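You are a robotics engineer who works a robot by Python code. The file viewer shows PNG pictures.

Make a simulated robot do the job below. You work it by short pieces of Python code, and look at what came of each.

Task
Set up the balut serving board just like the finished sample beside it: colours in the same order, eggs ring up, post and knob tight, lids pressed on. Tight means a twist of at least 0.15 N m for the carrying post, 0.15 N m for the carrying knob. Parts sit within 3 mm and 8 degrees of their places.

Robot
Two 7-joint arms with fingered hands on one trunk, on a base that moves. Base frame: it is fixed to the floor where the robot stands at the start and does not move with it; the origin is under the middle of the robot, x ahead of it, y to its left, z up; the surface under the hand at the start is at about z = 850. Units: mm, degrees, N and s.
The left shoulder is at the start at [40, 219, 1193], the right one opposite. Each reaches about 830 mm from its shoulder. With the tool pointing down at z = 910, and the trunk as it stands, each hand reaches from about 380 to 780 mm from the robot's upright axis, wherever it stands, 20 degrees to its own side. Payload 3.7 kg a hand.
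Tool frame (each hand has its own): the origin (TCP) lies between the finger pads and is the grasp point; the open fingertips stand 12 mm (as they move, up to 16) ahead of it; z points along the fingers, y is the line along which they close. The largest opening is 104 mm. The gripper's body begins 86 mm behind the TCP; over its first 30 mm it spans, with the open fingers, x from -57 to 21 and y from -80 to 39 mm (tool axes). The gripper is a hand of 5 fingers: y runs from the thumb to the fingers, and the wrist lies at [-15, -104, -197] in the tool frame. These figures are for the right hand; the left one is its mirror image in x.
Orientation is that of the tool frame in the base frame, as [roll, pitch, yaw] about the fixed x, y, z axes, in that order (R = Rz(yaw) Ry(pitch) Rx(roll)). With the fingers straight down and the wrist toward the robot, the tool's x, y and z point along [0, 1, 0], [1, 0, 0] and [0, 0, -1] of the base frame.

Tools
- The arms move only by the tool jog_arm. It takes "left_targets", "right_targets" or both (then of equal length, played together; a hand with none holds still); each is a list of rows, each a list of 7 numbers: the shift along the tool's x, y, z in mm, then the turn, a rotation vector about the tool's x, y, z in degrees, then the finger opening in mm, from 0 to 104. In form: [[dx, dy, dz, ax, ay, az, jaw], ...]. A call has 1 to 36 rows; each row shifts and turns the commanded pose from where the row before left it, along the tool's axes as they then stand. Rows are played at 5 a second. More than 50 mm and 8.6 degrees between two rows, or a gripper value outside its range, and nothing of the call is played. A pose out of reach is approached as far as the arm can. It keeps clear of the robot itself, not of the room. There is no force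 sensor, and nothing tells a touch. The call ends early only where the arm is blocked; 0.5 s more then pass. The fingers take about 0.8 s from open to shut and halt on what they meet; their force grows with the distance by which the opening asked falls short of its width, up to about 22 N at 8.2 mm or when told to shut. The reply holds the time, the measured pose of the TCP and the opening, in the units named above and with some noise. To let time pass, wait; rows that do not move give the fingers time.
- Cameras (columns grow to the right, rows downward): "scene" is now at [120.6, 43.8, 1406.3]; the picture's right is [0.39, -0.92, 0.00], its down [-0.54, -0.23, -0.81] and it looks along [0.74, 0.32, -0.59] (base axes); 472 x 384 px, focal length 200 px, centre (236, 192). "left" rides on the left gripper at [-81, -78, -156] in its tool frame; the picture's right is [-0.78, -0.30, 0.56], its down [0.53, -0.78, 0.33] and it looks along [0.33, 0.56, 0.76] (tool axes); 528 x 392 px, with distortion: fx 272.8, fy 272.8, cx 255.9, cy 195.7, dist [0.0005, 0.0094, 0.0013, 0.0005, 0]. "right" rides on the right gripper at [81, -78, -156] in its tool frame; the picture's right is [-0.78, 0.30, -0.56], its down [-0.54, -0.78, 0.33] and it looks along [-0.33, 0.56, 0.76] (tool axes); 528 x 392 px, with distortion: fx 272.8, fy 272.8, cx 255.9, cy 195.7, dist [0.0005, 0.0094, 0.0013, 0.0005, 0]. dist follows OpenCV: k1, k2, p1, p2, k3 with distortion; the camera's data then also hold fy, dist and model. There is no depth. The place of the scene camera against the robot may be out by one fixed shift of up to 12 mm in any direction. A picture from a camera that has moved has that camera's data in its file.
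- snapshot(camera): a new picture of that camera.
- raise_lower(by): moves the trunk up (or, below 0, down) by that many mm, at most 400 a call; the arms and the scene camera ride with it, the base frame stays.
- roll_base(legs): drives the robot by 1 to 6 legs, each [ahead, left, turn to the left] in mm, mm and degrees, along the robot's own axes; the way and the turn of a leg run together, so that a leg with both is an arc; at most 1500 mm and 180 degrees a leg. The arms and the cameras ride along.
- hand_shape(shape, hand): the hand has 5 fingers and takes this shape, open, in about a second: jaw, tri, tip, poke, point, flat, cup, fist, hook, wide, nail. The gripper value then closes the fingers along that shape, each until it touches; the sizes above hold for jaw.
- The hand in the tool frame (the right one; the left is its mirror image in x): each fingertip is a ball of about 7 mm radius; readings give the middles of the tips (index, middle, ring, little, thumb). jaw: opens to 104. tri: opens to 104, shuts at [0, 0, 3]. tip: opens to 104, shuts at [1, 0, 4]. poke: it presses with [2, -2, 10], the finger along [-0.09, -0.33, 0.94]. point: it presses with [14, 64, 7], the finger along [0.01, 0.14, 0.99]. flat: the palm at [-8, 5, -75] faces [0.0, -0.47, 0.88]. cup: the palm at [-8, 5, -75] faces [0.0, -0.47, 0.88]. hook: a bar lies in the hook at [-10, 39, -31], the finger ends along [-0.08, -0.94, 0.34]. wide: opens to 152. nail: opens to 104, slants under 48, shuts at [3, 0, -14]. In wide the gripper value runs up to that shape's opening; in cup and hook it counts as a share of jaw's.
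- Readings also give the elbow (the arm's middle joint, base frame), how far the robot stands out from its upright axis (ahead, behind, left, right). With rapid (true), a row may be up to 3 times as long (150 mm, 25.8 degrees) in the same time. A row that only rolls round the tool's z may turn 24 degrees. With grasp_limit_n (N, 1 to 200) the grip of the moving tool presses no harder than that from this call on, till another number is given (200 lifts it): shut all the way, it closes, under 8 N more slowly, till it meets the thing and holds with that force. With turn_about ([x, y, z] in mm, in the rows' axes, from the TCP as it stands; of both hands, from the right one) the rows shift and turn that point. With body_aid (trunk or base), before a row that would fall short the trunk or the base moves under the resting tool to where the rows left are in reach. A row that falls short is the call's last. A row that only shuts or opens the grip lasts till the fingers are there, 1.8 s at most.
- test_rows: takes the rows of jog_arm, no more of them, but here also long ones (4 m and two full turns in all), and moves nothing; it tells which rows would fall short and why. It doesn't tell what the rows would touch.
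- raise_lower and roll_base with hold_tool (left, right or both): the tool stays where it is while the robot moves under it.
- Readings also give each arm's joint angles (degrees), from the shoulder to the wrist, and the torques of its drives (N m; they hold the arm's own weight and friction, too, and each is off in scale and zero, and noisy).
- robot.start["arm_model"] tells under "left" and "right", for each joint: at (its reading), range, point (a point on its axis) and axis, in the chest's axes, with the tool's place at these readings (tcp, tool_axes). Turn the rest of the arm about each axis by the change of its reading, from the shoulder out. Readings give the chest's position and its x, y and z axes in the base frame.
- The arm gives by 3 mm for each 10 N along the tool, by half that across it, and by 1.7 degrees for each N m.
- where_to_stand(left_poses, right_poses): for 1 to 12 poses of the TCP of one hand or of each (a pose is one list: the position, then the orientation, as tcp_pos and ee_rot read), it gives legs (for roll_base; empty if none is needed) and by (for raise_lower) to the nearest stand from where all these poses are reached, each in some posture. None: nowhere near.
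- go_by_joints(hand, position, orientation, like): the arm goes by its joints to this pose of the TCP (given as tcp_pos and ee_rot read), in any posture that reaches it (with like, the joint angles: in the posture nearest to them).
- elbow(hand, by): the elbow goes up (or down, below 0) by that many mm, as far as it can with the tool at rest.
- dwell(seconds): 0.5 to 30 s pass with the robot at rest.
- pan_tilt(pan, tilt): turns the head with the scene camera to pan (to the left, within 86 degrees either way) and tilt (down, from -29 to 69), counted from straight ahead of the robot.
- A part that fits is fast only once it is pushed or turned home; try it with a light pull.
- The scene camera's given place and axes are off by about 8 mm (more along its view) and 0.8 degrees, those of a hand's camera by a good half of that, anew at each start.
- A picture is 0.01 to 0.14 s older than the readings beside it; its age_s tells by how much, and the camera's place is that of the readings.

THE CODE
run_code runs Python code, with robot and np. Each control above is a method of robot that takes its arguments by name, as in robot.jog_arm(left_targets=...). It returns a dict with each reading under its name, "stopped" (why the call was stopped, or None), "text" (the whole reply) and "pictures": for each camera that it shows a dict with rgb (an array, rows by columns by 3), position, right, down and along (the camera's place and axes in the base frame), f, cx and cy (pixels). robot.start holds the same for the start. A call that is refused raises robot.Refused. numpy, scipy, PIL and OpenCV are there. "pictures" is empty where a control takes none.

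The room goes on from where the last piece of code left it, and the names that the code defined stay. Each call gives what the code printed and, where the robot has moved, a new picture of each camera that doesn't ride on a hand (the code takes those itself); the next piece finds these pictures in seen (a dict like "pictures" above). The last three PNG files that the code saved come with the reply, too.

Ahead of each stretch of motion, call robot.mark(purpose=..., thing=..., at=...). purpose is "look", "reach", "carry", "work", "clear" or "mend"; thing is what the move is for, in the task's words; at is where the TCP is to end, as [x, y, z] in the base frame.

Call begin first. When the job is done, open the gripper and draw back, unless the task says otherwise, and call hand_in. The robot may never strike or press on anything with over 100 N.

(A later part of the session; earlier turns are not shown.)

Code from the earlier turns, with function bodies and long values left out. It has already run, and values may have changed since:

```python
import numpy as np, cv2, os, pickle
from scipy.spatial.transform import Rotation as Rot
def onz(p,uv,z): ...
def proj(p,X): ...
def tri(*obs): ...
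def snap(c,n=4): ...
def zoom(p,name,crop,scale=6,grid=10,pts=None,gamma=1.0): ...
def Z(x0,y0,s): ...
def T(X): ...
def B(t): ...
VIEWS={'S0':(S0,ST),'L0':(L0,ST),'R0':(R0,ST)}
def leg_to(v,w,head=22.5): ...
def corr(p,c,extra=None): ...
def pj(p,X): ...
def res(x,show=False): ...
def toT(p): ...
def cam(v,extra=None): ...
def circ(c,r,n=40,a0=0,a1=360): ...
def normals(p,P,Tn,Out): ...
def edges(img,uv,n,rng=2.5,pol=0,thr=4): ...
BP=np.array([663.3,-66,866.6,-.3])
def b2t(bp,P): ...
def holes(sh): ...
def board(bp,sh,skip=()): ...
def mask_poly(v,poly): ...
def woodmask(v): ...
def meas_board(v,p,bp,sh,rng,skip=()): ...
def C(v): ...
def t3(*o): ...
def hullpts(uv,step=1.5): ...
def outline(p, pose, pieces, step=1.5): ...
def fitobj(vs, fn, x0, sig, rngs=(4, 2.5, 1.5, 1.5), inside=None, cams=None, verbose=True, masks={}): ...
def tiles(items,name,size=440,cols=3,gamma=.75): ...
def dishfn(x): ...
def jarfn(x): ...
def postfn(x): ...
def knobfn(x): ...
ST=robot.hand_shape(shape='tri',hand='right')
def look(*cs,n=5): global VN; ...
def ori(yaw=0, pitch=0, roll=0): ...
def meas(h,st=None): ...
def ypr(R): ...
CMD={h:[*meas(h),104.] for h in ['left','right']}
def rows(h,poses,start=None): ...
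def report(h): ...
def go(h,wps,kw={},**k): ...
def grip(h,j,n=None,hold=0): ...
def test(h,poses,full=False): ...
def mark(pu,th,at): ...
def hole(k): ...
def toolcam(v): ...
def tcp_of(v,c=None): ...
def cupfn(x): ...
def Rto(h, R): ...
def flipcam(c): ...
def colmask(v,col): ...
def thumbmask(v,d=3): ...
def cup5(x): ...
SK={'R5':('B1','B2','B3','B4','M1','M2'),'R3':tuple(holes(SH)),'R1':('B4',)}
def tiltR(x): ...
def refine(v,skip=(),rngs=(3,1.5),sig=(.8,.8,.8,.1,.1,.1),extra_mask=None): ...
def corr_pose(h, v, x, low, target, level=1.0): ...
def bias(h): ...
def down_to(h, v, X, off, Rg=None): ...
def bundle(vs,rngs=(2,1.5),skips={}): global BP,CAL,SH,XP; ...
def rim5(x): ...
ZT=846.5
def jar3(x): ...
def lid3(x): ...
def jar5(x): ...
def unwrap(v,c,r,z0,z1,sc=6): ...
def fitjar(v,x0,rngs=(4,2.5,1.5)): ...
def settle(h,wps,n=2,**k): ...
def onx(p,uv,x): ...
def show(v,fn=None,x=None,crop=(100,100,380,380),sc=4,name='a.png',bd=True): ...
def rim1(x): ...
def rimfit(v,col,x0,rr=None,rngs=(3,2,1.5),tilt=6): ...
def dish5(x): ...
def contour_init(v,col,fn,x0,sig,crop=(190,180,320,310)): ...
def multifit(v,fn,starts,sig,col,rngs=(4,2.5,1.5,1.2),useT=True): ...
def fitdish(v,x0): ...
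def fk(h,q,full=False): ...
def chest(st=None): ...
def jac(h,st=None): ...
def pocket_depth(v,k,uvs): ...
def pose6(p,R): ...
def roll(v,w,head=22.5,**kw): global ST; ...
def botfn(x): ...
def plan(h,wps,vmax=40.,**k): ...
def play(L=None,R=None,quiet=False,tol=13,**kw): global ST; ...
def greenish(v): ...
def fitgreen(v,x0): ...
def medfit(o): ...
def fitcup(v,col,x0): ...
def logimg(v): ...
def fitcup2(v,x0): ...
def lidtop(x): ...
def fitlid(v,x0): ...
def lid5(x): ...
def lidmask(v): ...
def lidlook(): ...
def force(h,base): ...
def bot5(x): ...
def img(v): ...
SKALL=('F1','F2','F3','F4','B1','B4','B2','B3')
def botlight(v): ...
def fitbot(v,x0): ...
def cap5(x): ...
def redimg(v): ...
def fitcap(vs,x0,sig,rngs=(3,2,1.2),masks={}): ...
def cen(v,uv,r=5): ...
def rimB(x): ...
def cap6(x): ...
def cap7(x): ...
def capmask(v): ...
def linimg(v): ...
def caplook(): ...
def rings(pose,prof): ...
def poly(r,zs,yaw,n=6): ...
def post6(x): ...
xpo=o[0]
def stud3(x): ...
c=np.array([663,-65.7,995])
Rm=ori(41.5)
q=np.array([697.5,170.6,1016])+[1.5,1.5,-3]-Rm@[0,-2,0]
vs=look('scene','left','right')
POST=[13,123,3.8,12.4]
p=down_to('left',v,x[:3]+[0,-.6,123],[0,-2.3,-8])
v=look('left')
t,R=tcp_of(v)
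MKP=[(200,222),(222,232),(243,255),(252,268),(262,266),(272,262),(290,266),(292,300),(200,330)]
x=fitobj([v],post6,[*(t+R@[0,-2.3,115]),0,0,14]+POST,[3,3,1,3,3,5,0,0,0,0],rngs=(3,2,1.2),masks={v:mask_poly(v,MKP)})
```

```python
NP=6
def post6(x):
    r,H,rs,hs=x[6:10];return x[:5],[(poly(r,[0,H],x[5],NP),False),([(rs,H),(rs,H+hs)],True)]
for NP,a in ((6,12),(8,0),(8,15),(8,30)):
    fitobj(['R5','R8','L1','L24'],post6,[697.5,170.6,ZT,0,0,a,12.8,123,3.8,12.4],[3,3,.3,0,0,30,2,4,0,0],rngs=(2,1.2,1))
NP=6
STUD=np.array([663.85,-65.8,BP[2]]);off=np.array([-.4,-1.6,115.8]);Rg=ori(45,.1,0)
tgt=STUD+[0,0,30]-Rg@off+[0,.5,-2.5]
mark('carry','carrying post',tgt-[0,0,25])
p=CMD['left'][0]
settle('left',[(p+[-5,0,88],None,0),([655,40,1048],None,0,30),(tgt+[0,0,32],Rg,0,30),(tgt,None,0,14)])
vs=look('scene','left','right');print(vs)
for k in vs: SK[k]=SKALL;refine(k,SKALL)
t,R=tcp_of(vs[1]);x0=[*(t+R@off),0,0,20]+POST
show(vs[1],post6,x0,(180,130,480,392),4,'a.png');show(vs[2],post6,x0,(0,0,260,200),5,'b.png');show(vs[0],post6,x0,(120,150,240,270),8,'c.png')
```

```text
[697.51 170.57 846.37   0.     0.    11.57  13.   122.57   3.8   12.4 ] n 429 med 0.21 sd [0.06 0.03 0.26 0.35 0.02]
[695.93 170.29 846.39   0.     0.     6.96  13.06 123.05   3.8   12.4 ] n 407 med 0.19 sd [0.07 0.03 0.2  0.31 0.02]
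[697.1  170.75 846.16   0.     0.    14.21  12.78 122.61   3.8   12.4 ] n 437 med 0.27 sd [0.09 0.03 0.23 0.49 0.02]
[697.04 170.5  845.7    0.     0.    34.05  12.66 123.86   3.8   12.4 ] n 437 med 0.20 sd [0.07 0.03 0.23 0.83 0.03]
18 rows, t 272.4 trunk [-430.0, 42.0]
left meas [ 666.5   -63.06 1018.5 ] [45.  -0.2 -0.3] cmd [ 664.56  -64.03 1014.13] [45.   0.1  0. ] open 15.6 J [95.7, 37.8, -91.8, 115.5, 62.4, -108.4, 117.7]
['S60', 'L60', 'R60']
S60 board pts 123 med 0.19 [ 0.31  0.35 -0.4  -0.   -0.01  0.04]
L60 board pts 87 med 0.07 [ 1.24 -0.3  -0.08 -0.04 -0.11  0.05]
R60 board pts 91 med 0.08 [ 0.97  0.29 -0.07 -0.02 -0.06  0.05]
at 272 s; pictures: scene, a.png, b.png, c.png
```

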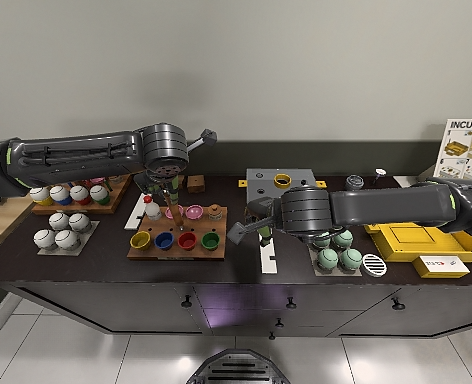

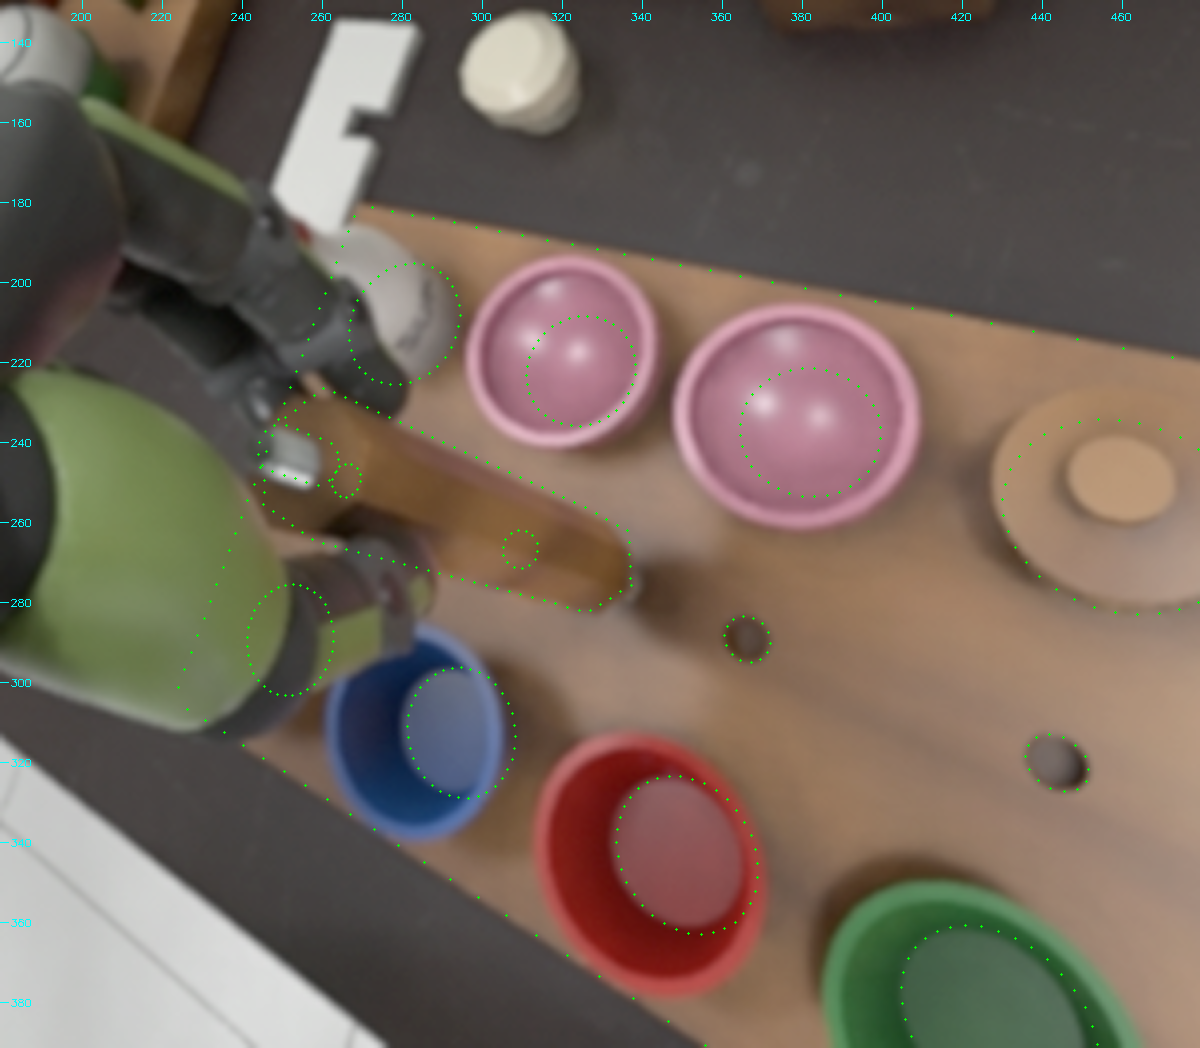

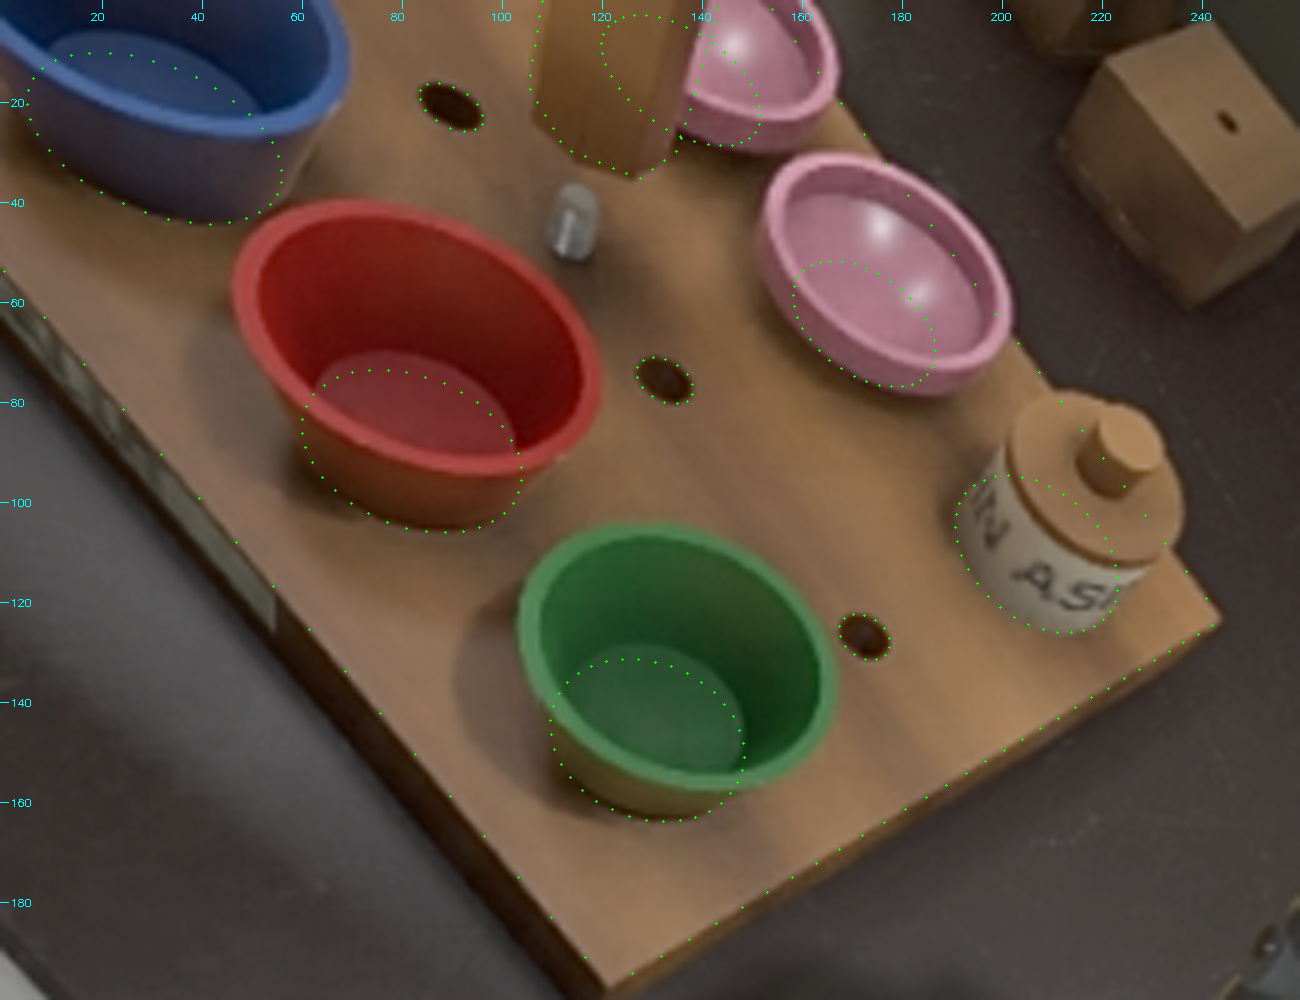

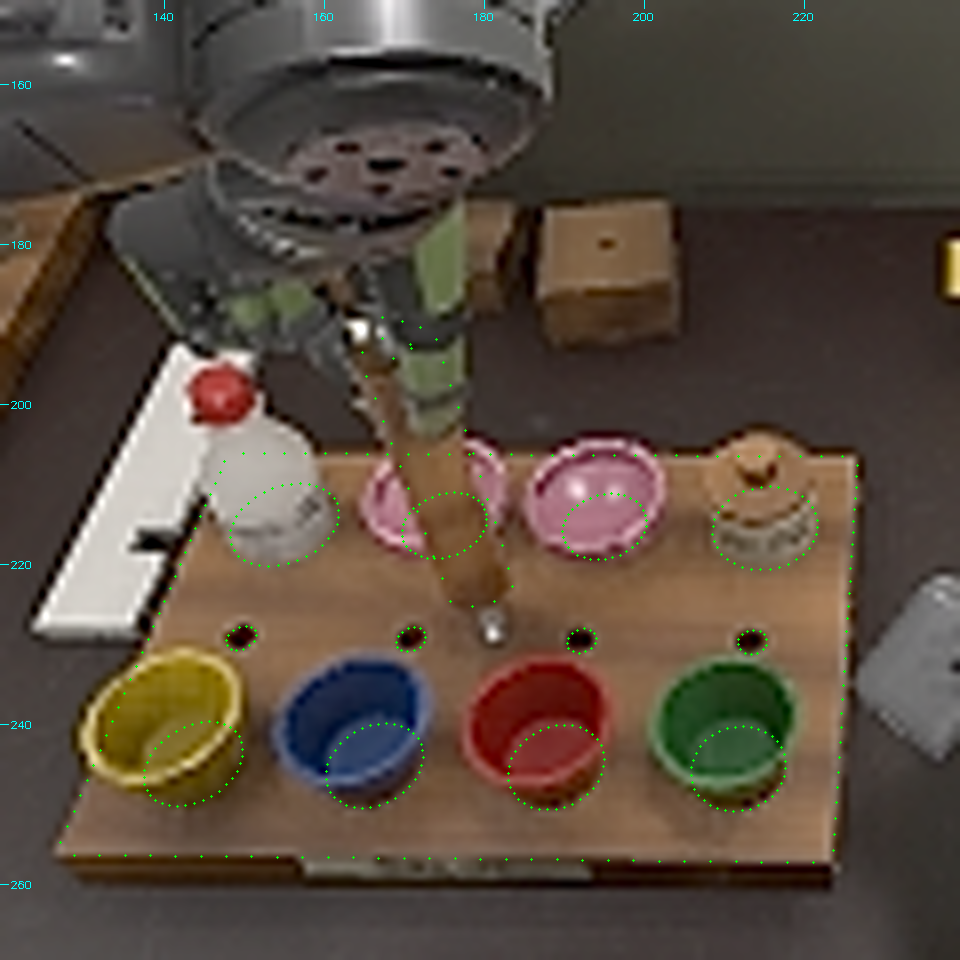

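```python
def fitpost(vl,vr,x0,yaws=None,sig=(3,3,2,2,2,8)):
    best=[]
    for a in (yaws if yaws is not None else [x0[5]]):
        xx=fitobj([vl,vr],post6,[*x0[:5],a]+POST,[*sig,0,0,0,0],rngs=(2.5,1.5,1.2),masks={vl:mask_poly(vl,MKP)},verbose=False);sc=0
        for k in (vl,vr):
            for q,n in outline(C(k),*post6(xx)): E,ok=edges(img(k),q,n,1.2);sc+=(ok&(np.linalg.norm(E-q,axis=1)<.3)).sum()
        best.append((sc,xx));print(NP,sc,xx[:6])
    return max(best,key=lambda a:a[0])[1]
NP=6;POST=[13,123,3.8,12.4];x6=fitpost(vs[1],vs[2],x0,[0,15,30,45])
NP=8;POST=[12.9,123,3.8,12.4];x8=fitpost(vs[1],vs[2],x0,[0,11,22,34])
tiles([(k,*post6(x8)) for k in vs[1:]],'a.png',size=700,cols=2)
zoom(VIEWS[vs[2]][0],'b.png',(95,0,150,60),16,gamma=.7,pts=np.vstack([a for a,_ in outline(C(vs[2]),*post6(x8),2)]+[a for a,_ in outline(C(vs[2]),*stud3([*STUD,3.9,13]),2)]))
```

```text
6 44 [665.44 -64.34 901.41  -0.03   0.12  -8.1 ]
6 90 [666.08 -63.24 899.5    0.21  -0.17  22.34]
6 95 [664.98 -65.2  901.68  -0.09   0.23  33.5 ]
6 35 [664.7  -65.97 902.52  -0.22   0.28  44.32]
8 59 [664.62 -64.57 902.2   -0.26   0.32   2.2 ]
8 82 [665.34 -64.48 901.88   0.05   0.15  16.53]
8 55 [665.26 -64.32 901.6    0.2    0.15  24.16]
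8 55 [665.08 -64.16 901.92   0.24   0.23  27.33]
at 272 s; pictures: a.png, b.png
```

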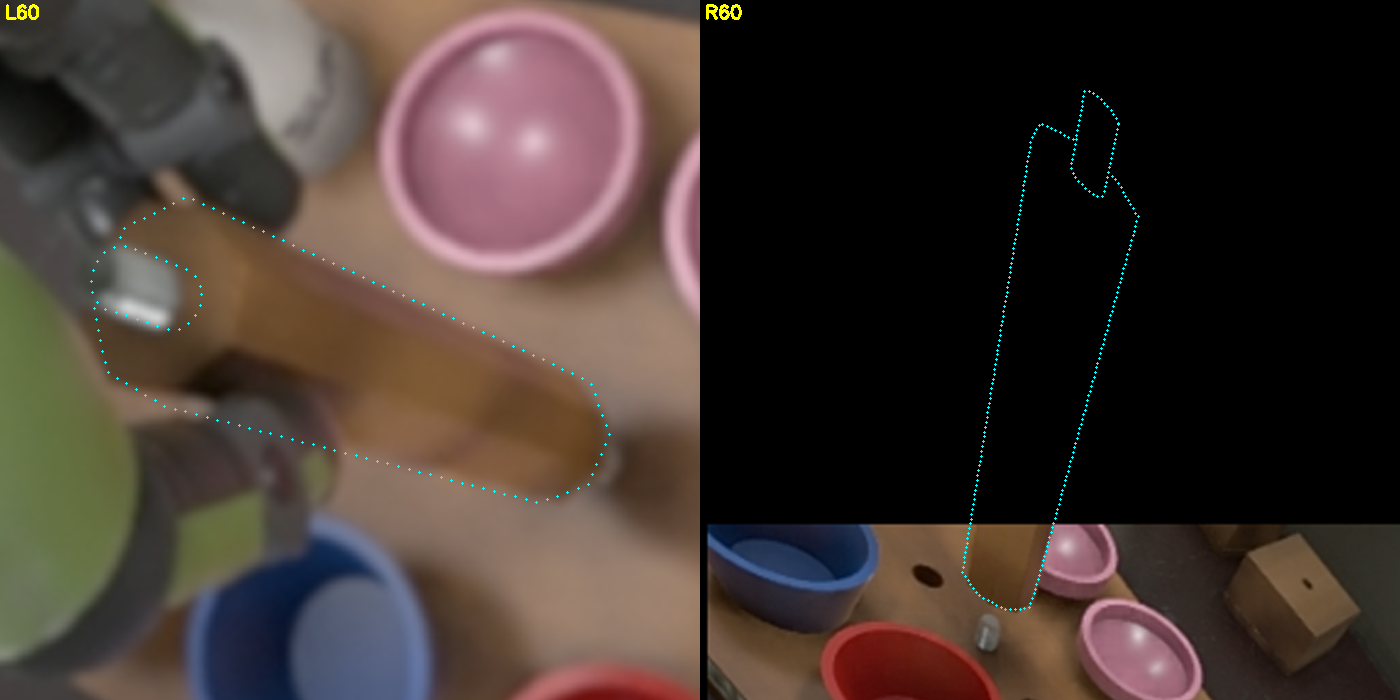

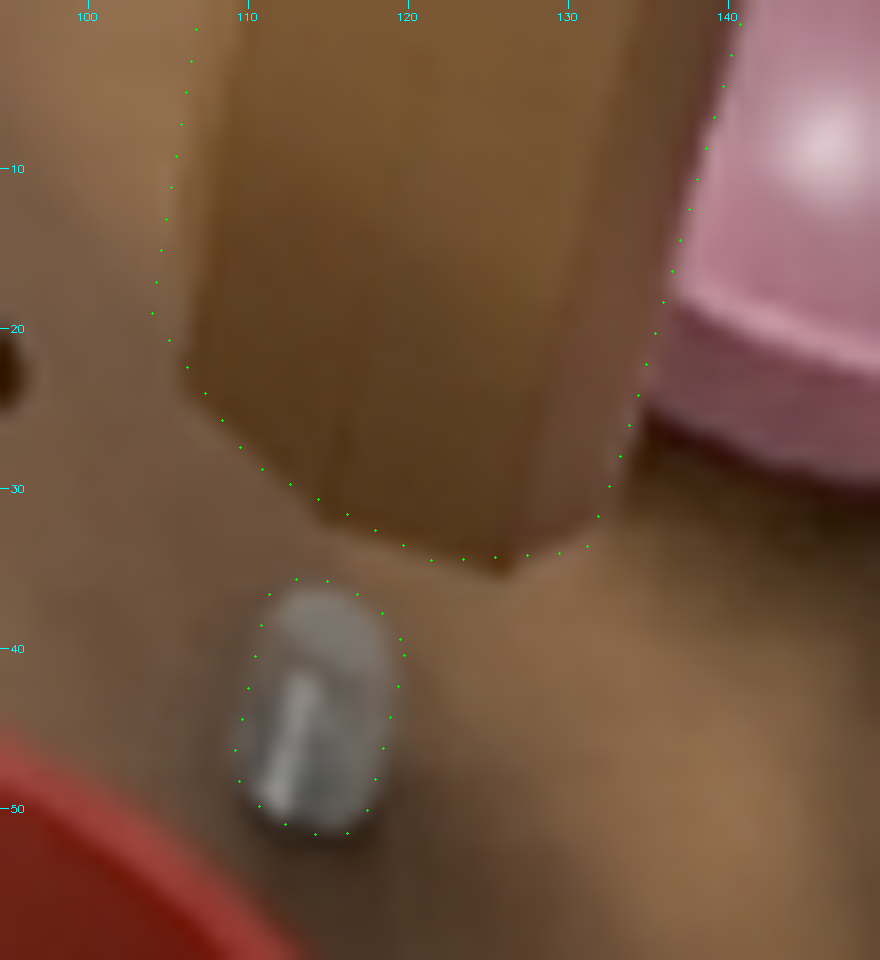

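```python
zb=Z(95,0,16);cs=np.array([onz(C(vs[2]),zb(*a),901.6) for a in [(183,388),(322,522),(510,577),(620,515)]]);print(cs,np.linalg.norm(np.diff(cs,axis=0),axis=1),np.degrees(np.arctan2(*np.diff(cs,axis=0)[:,1::-1].T)))
A=np.c_[2*cs[:,:2],np.ones(4)];s_=np.linalg.lstsq(A,(cs[:,:2]**2).sum(1),rcond=None)[0];print(s_[:2],np.sqrt(s_[2]+s_[:2]@s_[:2]),np.degrees(np.arctan2(*(cs[:,:2]-s_[:2])[:,::-1].T)))
zoom(VIEWS[vs[1]][0],'a.png',(235,215,350,295),11,gamma=.6)
```

```text
[[652.67 -62.87 901.6 ]
 [654.66 -72.15 901.6 ]
 [663.35 -77.41 901.6 ]
 [673.26 -74.75 901.6 ]] [ 9.49 10.16 10.25] [-77.89 -31.16  15.04]
[665.18 -64.91] 12.702859242932751 [ 170.76 -145.43  -98.31  -50.63]
at 272 s; pictures: a.png
```

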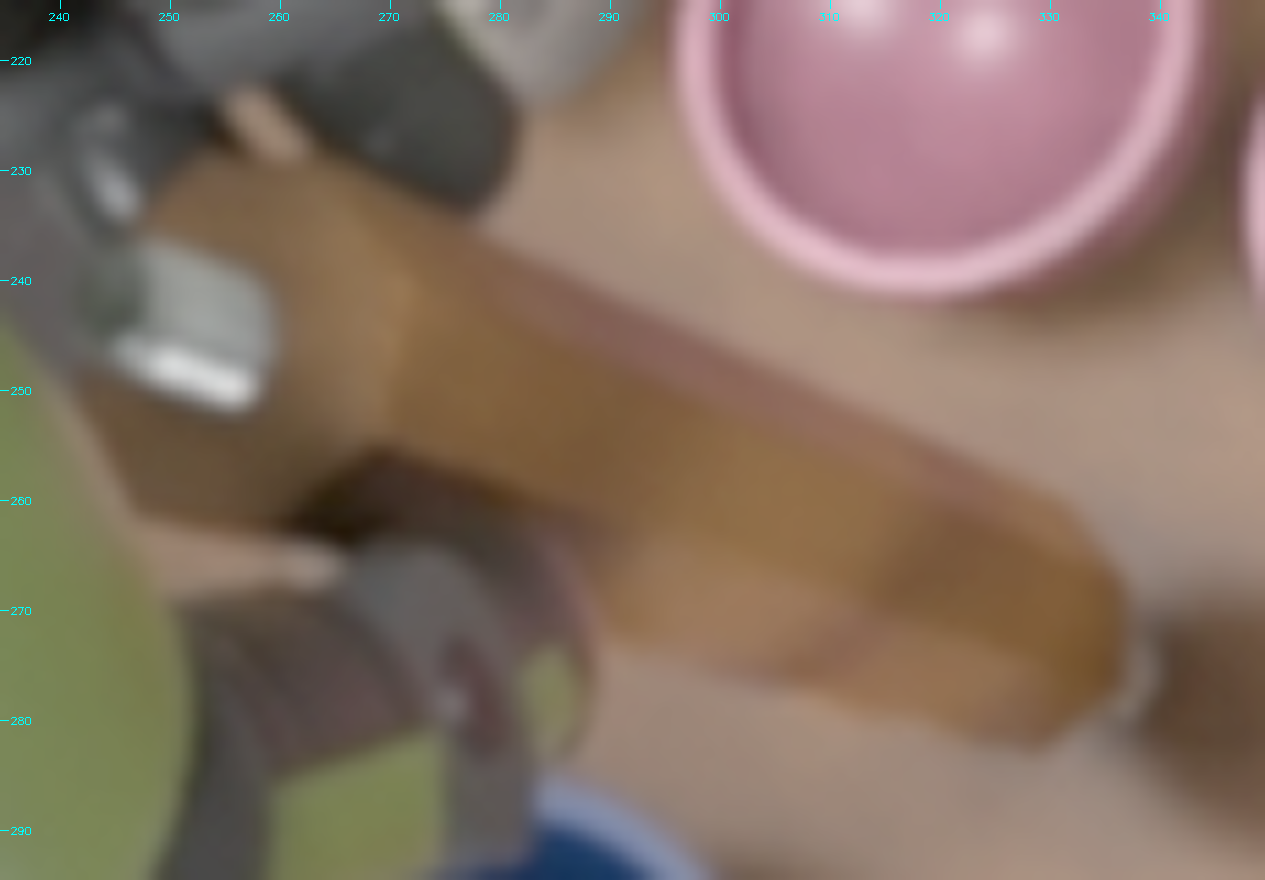

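```python
NP=8
xx=fitobj(vs[1:],post6,[665.2,-64.9,901.6,0,0,36.2,13,124,3.8,11],[1,1,1,1,1,2,.3,3,.3,2],rngs=(1.5,1.2,1),masks={vs[1]:mask_poly(vs[1],MKP)});POST=list(xx[6:]);x=xx
t,R=tcp_of(vs[1]);off=R.T@(x[:3]-t);print(off,R.T@(x[:3]+tiltR(x)@[0,0,POST[1]]-t))
p,Rg=corr_pose('left',vs[1],x,[0,0,0],STUD+[0,0,15.5])
settle('left',[(p,Rg,0,8)],1)
def postlook(yaw=None,sig=(2,2,1.5,1,1,2)):
    vs=look('left','right')
    for k in vs: SK[k]=SKALL;refine(k,SKALL,sig=(1.5,1.5,1.5,.15,.15,.15))
    t,R=tcp_of(vs[0]);a=ypr(R)[0]-8.8 if yaw is None else yaw
    x=fitpost(vs[0],vs[1],[*(t+R@off),0,0,a],sig=sig);print('foot-stud',x[:3]-STUD,'by hand',t+R@off-STUD,'tcp',t-STUD,ST['left_joint torques'],ST['left_opening'])
    zoom(VIEWS[vs[1]][0],'b.png',(85,0,150,65),10,gamma=.7,pts=np.vstack([a for a,_ in outline(C(vs[1]),*post6(x),2)]+[a for a,_ in outline(C(vs[1]),*stud3([*STUD,3.9,13]),2)]))
    show(vs[0],post6,x,(220,200,380,320),5,'a.png');return vs,x,t,R
vs,x,t,R=postlook()
```

```text
[664.83 -65.18 901.44  -0.53   0.28  33.02  12.28 126.22   3.62   9.4 ] n 193 med 0.12 sd [0.08 0.12 0.16 0.07 0.05]
[  0.57  -2.93 116.57] [ 0.34 -1.89 -9.65]
foot [664.83 -65.18 901.44] err [ 0.98  0.62 15.11] move [ -1.56  -1.69 -15.09]
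4 rows, t 273.5 trunk [-430.0, 42.0]
left meas [ 662.93  -65.15 1000.6 ] [45.   0.7  0.2] cmd [662.99 -65.71 999.04] [45.    0.67  0.17] open 15.6 J [97.1, 36.7, -98.3, 116.1, 61.7, -105.0, 121.6]
L61 board pts 83 med 0.11 [-0.68  0.01 -0.84 -0.02  0.02 -0.07]
R61 board pts 85 med 0.07 [ 1.14  0.38 -0.24 -0.04 -0.06  0.08]
8 123 [662.83 -65.67 885.01  -0.07  -0.02  35.87]
foot-stud [-1.02  0.13 14.18] by hand [-1.08  0.55 13.8 ] tcp [  0.57   0.83 130.39] [10.96, -0.59, 4.77, -0.3, -0.54, -0.67, 0.04] 15.6
at 274 s; pictures: scene, b.png, a.png
```

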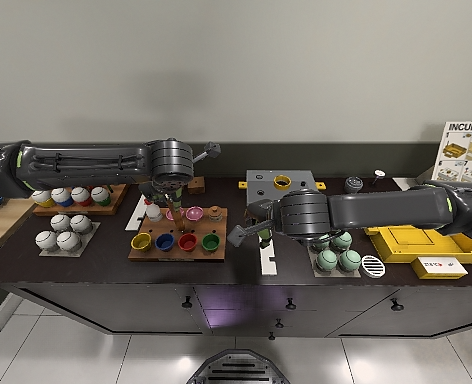

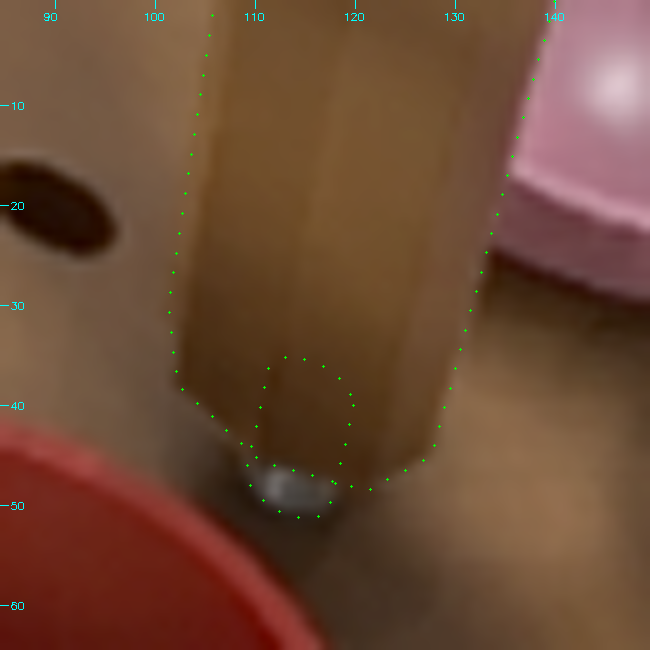

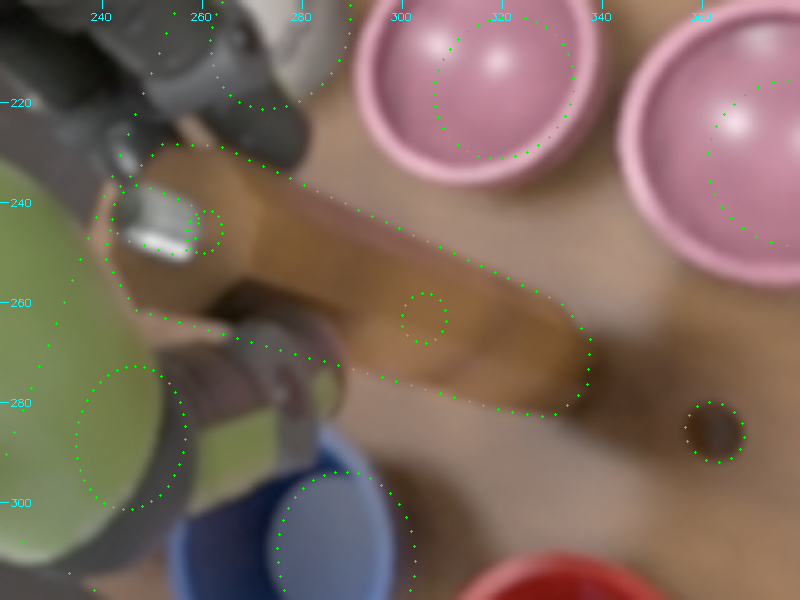

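```python
base=ST['left_joint torques'];p=CMD['left'][0]+[1.0,-.2,0]
settle('left',[(p,None,0,3),(p-[0,0,7],None,0,3)],1)
vs,x,t,R=postlook();print('F',force('left',base),'in hand',R.T@(x[:3]-t))
```

```text
4 rows, t 274.4 trunk [-436.0, 35.0]
left meas [663.81 -66.17 996.4 ] [45.2  0.7  0.2] cmd [663.99 -65.91 992.04] [45.    0.67  0.17] open 16.2 J [100.2, 36.1, -102.2, 116.0, 63.4, -102.4, 123.0]
L62 board pts 80 med 0.09 [ 0.93 -0.25  1.05  0.01 -0.07 -0.02]
R62 board pts 83 med 0.07 [ 1.04  0.23 -0.1  -0.02 -0.05  0.08]
8 143 [663.42 -65.49 879.39   0.26  -0.37  33.71]
foot-stud [-0.43  0.31  8.56] by hand [-0.98  0.01  8.92] tcp [  0.51   0.35 125.51] [10.2, -1.03, 4.3, -1.25, -0.6, -0.52, -0.02] 16.2
F [-1.54 -0.37  2.56] in hand [  0.39  -2.33 116.92]
at 274 s; pictures: scene, b.png, a.png
```

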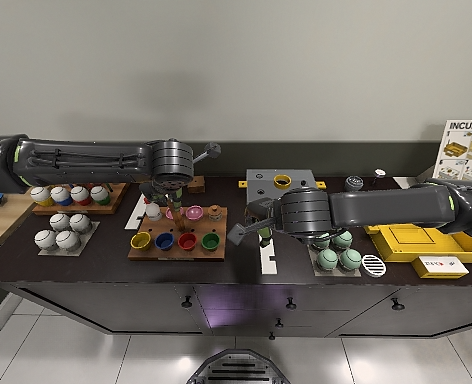

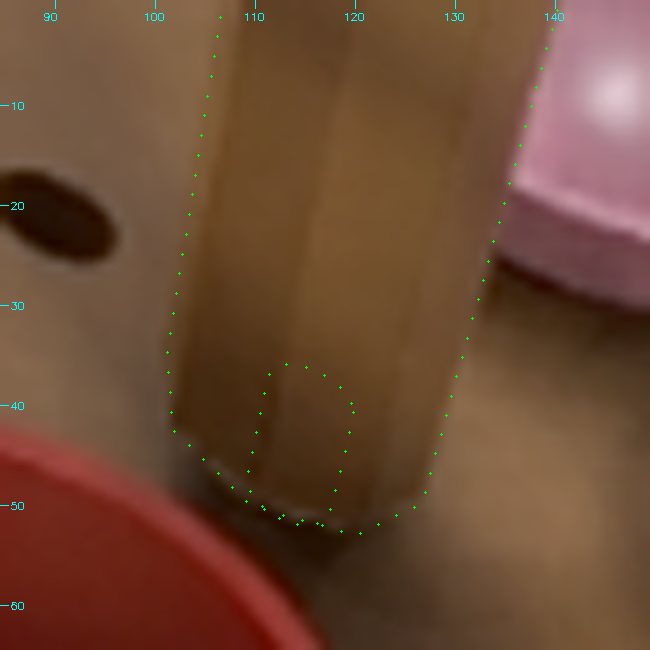

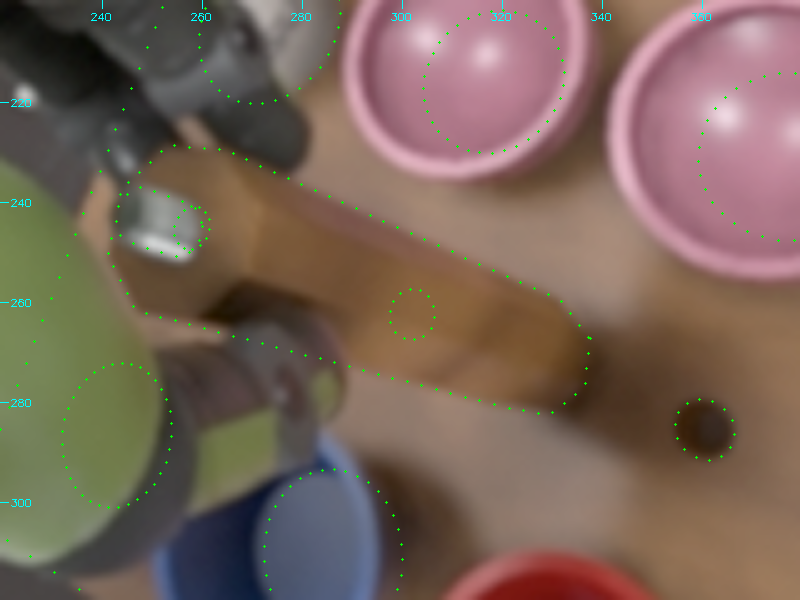

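```python
def twist(h,ang,dz=0,dxy=(0,0),jaw=0,axis_off=(0,0),step=8.,hold=1,**kw):
    p,R,_=CMD[h];n=max(1,int(np.ceil(abs(ang)/step)));ps=[];a0=np.array([*axis_off,0.])
    for i in range(1,n+1):
        s=i/n;Rz=Rot.from_euler('z',ang*s,degrees=True).as_matrix();ps.append((p+Rz@a0-a0+s*np.array([*dxy,dz]),Rz@R,jaw))
    play(**{h[0].upper():ps+[ps[-1]]*hold},**kw)
mark('work','carrying post',STUD+[0,0,117])
twist('left',-45,dz=-2.5,axis_off=(.5,.35),grasp_limit_n=10)
vs,x,t,R=postlook();print('in hand',R.T@(x[:3]-t))
```

```text
7 rows, t 276.1 trunk [-436.0, 35.0]
left meas [663.55 -64.97 993.1 ] [-0.   0.4  0.2] cmd [664.09 -66.37 989.54] [-0.    0.67  0.17] open 16.3 J [101.5, 51.8, -104.7, 124.1, 55.3, -72.1, 80.3]
L63 board pts 108 med 0.08 [ 0.1  -0.73  0.17 -0.01 -0.01  0.08]
R63 board pts 92 med 0.08 [ 1.03  0.38 -0.06 -0.02 -0.06  0.08]
8 84 [664.08 -65.49 877.02  -0.2   -0.22  -8.9 ]
foot-stud [0.23 0.31 6.19] by hand [-1.44  0.08  6.87] tcp [  0.67  -0.97 123.45] [9.09, -0.65, 5.01, -1.06, -0.64, 0.19, 0.06] 16.3
in hand [  0.78  -1.27 117.25]
at 276 s; pictures: scene, b.png, a.png
```

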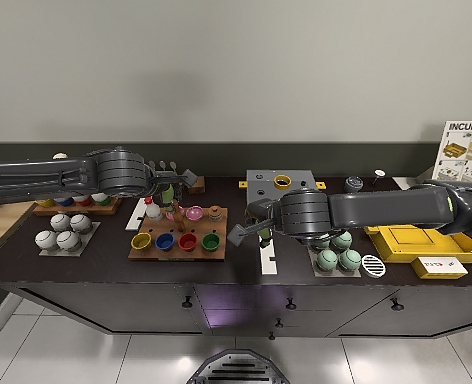

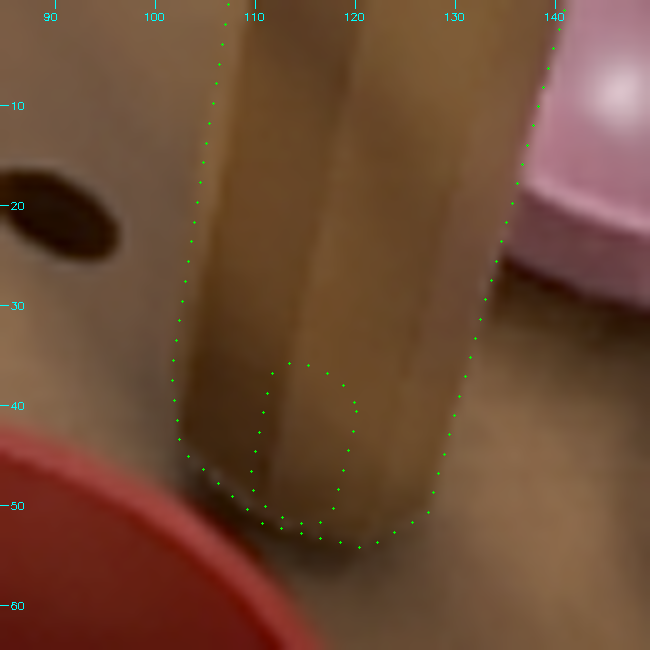

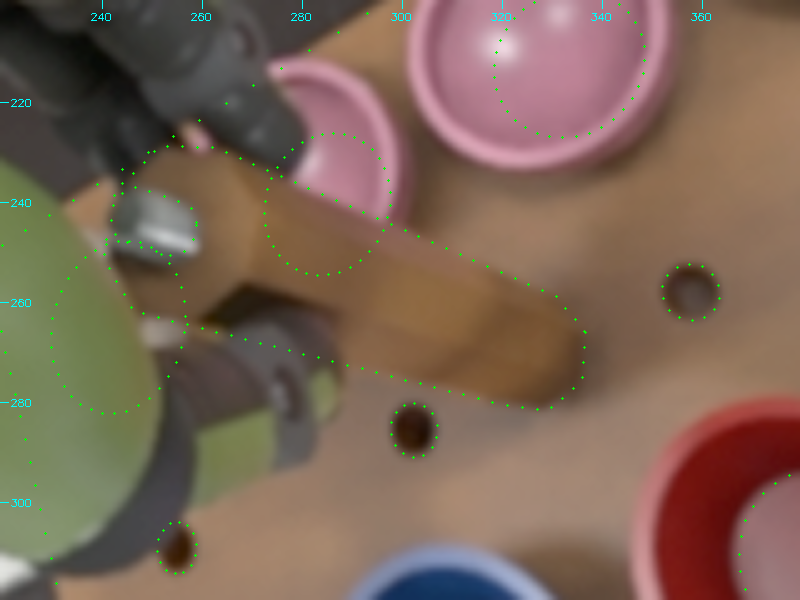

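```python
twist('left',-90,dz=-2.5,axis_off=(.5,-.5))
vs,x,t,R=postlook();print('in hand',R.T@(x[:3]-t),ST['left_elbow'])
```

```text
13 rows, t 279.0 trunk [-436.0, 35.0]
left meas [662.55 -65.54 992.7 ] [-89.9   1.3   0.2] cmd [663.09 -66.37 987.04] [-90.     0.67   0.17] open 16.1 J [92.1, 53.1, -95.2, 94.7, 122.1, -62.4, -57.3]
L64 board pts 77 med 0.06 [-0.37  0.82 -0.32  0.04 -0.    0.02]
R64 board pts 77 med 0.09 [-0.42  0.24  0.38 -0.01  0.01  0.09]
8 87 [ 663.74  -66.01  875.01   -0.12    0.26 -100.79]
foot-stud [-0.11 -0.21  4.18] by hand [-1.47 -0.8   4.85] tcp [ -2.42  -1.33 121.45] [9.0, -1.43, 4.54, 0.94, 0.94, -0.13, 0.06] 16.1
in hand [  1.92  -3.54 117.23] [324.3, 372.1, 1209.5]
at 279 s; pictures: scene, b.png, a.png
```

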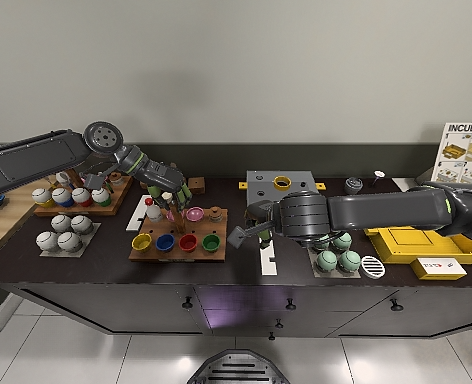

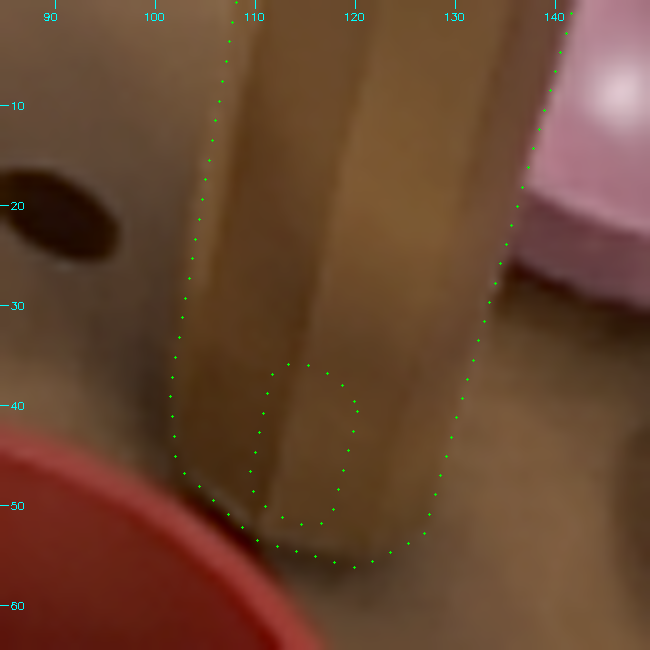

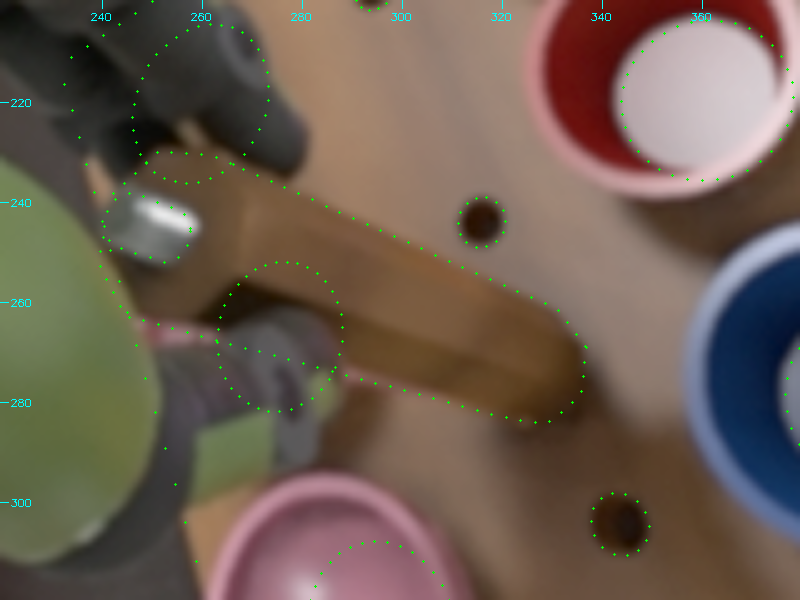

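```python
twist('left',-45,dz=-2.5,dxy=(1.2,.6),axis_off=(-1.5,-.8))
vs,x,t,R=postlook();print('in hand',R.T@(x[:3]-t),ST['left_elbow'])
```

```text
7 rows, t 280.6 trunk [-436.0, 35.0]
left meas [664.  -65.7 992.9] [-135.11    1.3     0.4 ] cmd [664.17 -64.48 984.54] [-135.      0.67    0.17] open 15.4 J [87.7, 37.8, -89.8, 73.5, 126.4, -93.9, -98.5]
L65 board pts 65 med 0.05 [-1.7   0.58 -0.66  0.04  0.06  0.09]
R65 board pts 78 med 0.09 [ 0.32 -0.55  0.31 -0.03  0.03  0.08]
8 107 [ 664.13  -65.44  874.92    0.63   -0.2  -143.5 ]
foot-stud [0.28 0.36 4.09] by hand [-0.6  -0.6   4.31] tcp [ -1.89   0.17 120.91] [9.89, -0.8, 3.42, -0.01, 0.31, 0.27, -0.16] 15.4
in hand [  0.51  -4.25 116.76] [400.2, 334.9, 1197.9]
at 281 s; pictures: scene, b.png, a.png
```

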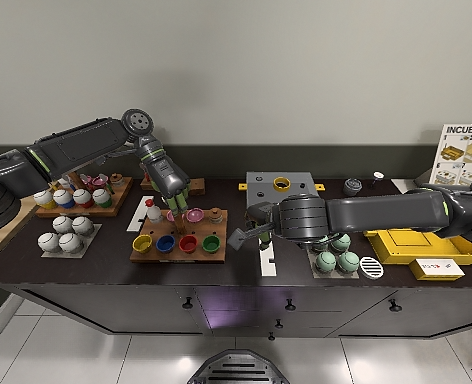

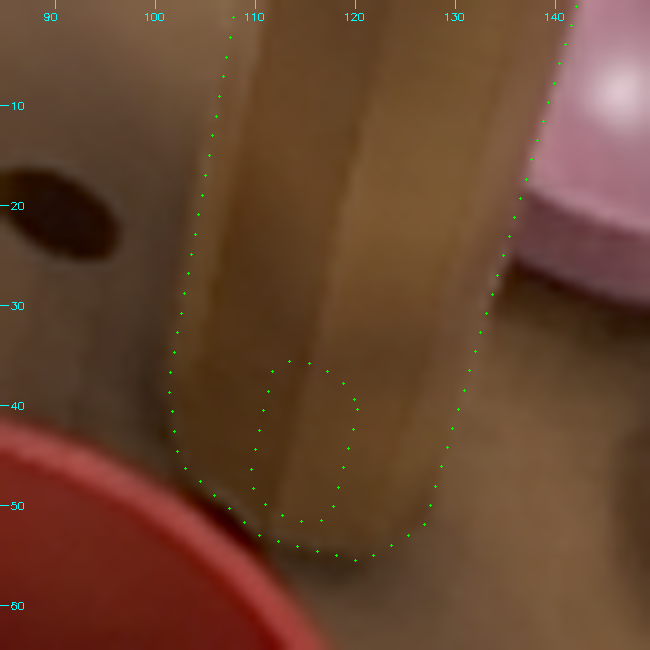

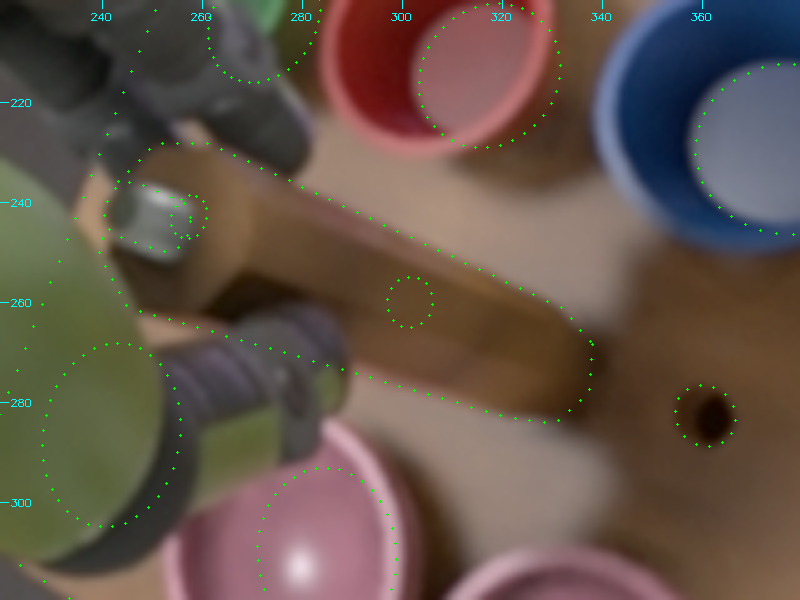

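```python
def rollrows(p0,p1,a0,a1,j0,j1=None,step=15.):
    n=max(2,int(np.ceil(abs(a1-a0)/step))+1);w=np.ones(n);w[0]=w[-1]=.5;s=np.cumsum(w)/w.sum();j1=j0 if j1 is None else j1
    return [(np.array(p0)+k*(np.array(p1)-p0),ori(a0+k*(a1-a0)),j0+k*(j1-j0)) for k in s]
def tryplay(h,mk,**kw):
    try: play(**{h[0].upper():mk(15.)},**kw)
    except robot.Refused as e: print('refused:',e);play(**{h[0].upper():mk(8.)},**kw)
AX=np.array([665.,-65.9])
p,Rg,_=CMD['left']
play(L=[(p+[0,0,1],Rg,42)]);play(L=[(np.array([*AX,986.]),ori(-135),42)],quiet=True)
tryplay('left',lambda st:rollrows([*AX,986.],[*AX,988.],-135,45,42,step=st*1.4 if st>10 else st))
vs=look('left','right')
for k in vs: SK[k]=SKALL;refine(k,SKALL,sig=(1.5,1.5,1.5,.15,.15,.15))
t,R=tcp_of(vs[0]);x=fitpost(vs[0],vs[1],[*(STUD+[0,0,4.2]),0,0,36],sig=(1,1,1,1,1,3));print(x[:3]-STUD,'top in tool',R.T@(x[:3]+tiltR(x)@[0,0,POST[1]]-t),ST['left_joint torques'])
show(vs[0],post6,x,(220,200,380,320),5,'a.png')
```

```text
1 rows, t 281.2 trunk [-445.0, 26.0]
left meas [662.97 -66.36 990.6 ] [-135.     1.1    0.1] cmd [664.17 -64.48 985.54] [-135.      0.67    0.17] open 19.9 J [87.6, 37.8, -89.9, 73.7, 126.2, -93.7, -98.4]
10 rows, t 284.6 trunk [-445.0, 26.0]
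left meas [664.59 -66.38 992.4 ] [45.1 -0.1 -0.1] cmd [665.  -65.9 988. ] [45. -0.  0.] open 41.2 J [94.2, 36.9, -97.7, 115.8, 59.6, -104.2, 121.6]
L66 board pts 83 med 0.09 [ 0.2   0.36 -0.15 -0.01 -0.03  0.07]
R66 board pts 81 med 0.08 [-0.31 -0.46 -0.13 -0.03  0.04 -0.01]
8 135 [663.93 -66.05 875.18  -0.22   0.06  36.09]
[ 0.08 -0.25  4.35] top in tool [ 1.92 -0.53 -9.21] [10.36, -0.7, 4.48, -0.58, -0.43, -0.64, -0.04]
at 285 s; pictures: scene, a.png
```

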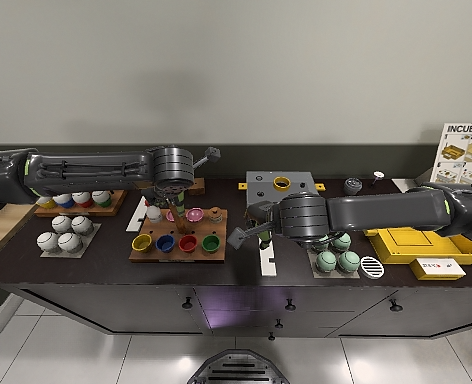

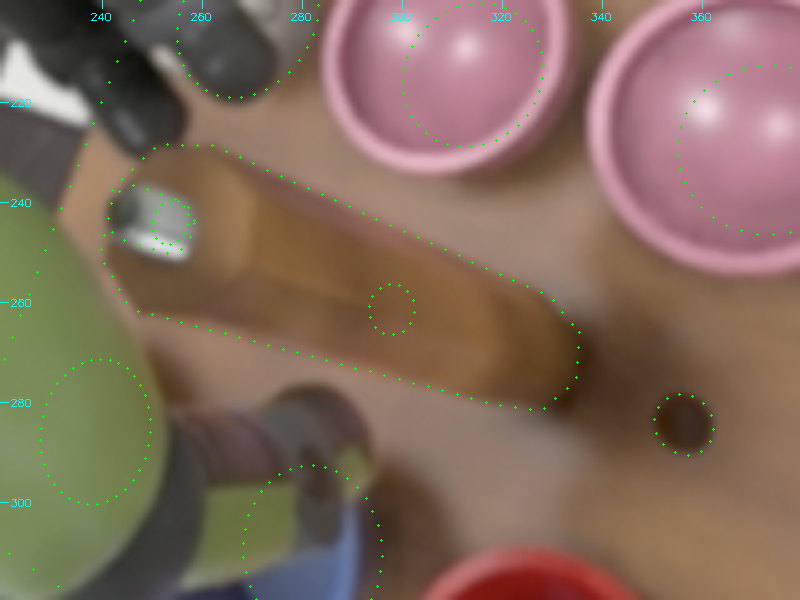

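```python
play(L=[(np.array([665,-64.8,988.]),ori(45),36)],quiet=True)
grip('left',0,10)
tryplay('left',lambda st:rollrows([665,-64.8,988.],[665,-66,984.5],45,-135,0,step=st))
vs,x,t,R=postlook();print('in hand',R.T@(x[:3]-t),ST['left_fingertips'])
```

```text
1 rows, t 286.8 trunk [-445.0, 26.0]
left meas [663.2  -63.97 992.1 ] [44.8 -0.1  0. ] cmd [665.  -64.8 988. ] [45. -0.  0.] open 17.2 J [94.1, 37.1, -97.8, 116.0, 59.5, -104.2, 121.4]
tips [[-8.5, 15.3, 4.1], [9.1, 14.4, 3.8], [25.2, -6.8, -60.5], [36.2, -8.5, -65.7], [0.4, -18.2, 3.0]]
13 rows, t 289.9 trunk [-445.0, 26.0]
left meas [663.93 -66.65 990.6 ] [-134.9    0.3    0.3] cmd [665.  -66.  984.5] [-135.   -0.    0.] open 18.0 J [90.1, 37.7, -92.4, 74.1, 127.6, -92.9, -98.3]
L67 board pts 64 med 0.07 [-1.39  0.01 -0.57  0.01  0.06  0.04]
R67 board pts 78 med 0.08 [-0.02 -0.82  0.33 -0.05 -0.03  0.04]
8 90 [ 663.55  -65.44  873.18    0.66    0.27 -143.63]
foot-stud [-0.3   0.36  2.35] by hand [ 1.28 -0.33  2.6 ] tcp [ -1.31  -0.9  119.18] [11.17, -0.55, 3.83, -0.28, 0.47, -0.26, 0.0] 18.0
in hand [ -1.04  -2.3  116.81] [[-9.2, 14.5, 4.1], [8.0, 13.3, 4.5], [25.3, -3.8, -65.8], [37.1, -6.1, -69.9], [-1.2, -17.5, 2.2]]
at 290 s; pictures: scene, b.png, a.png
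```

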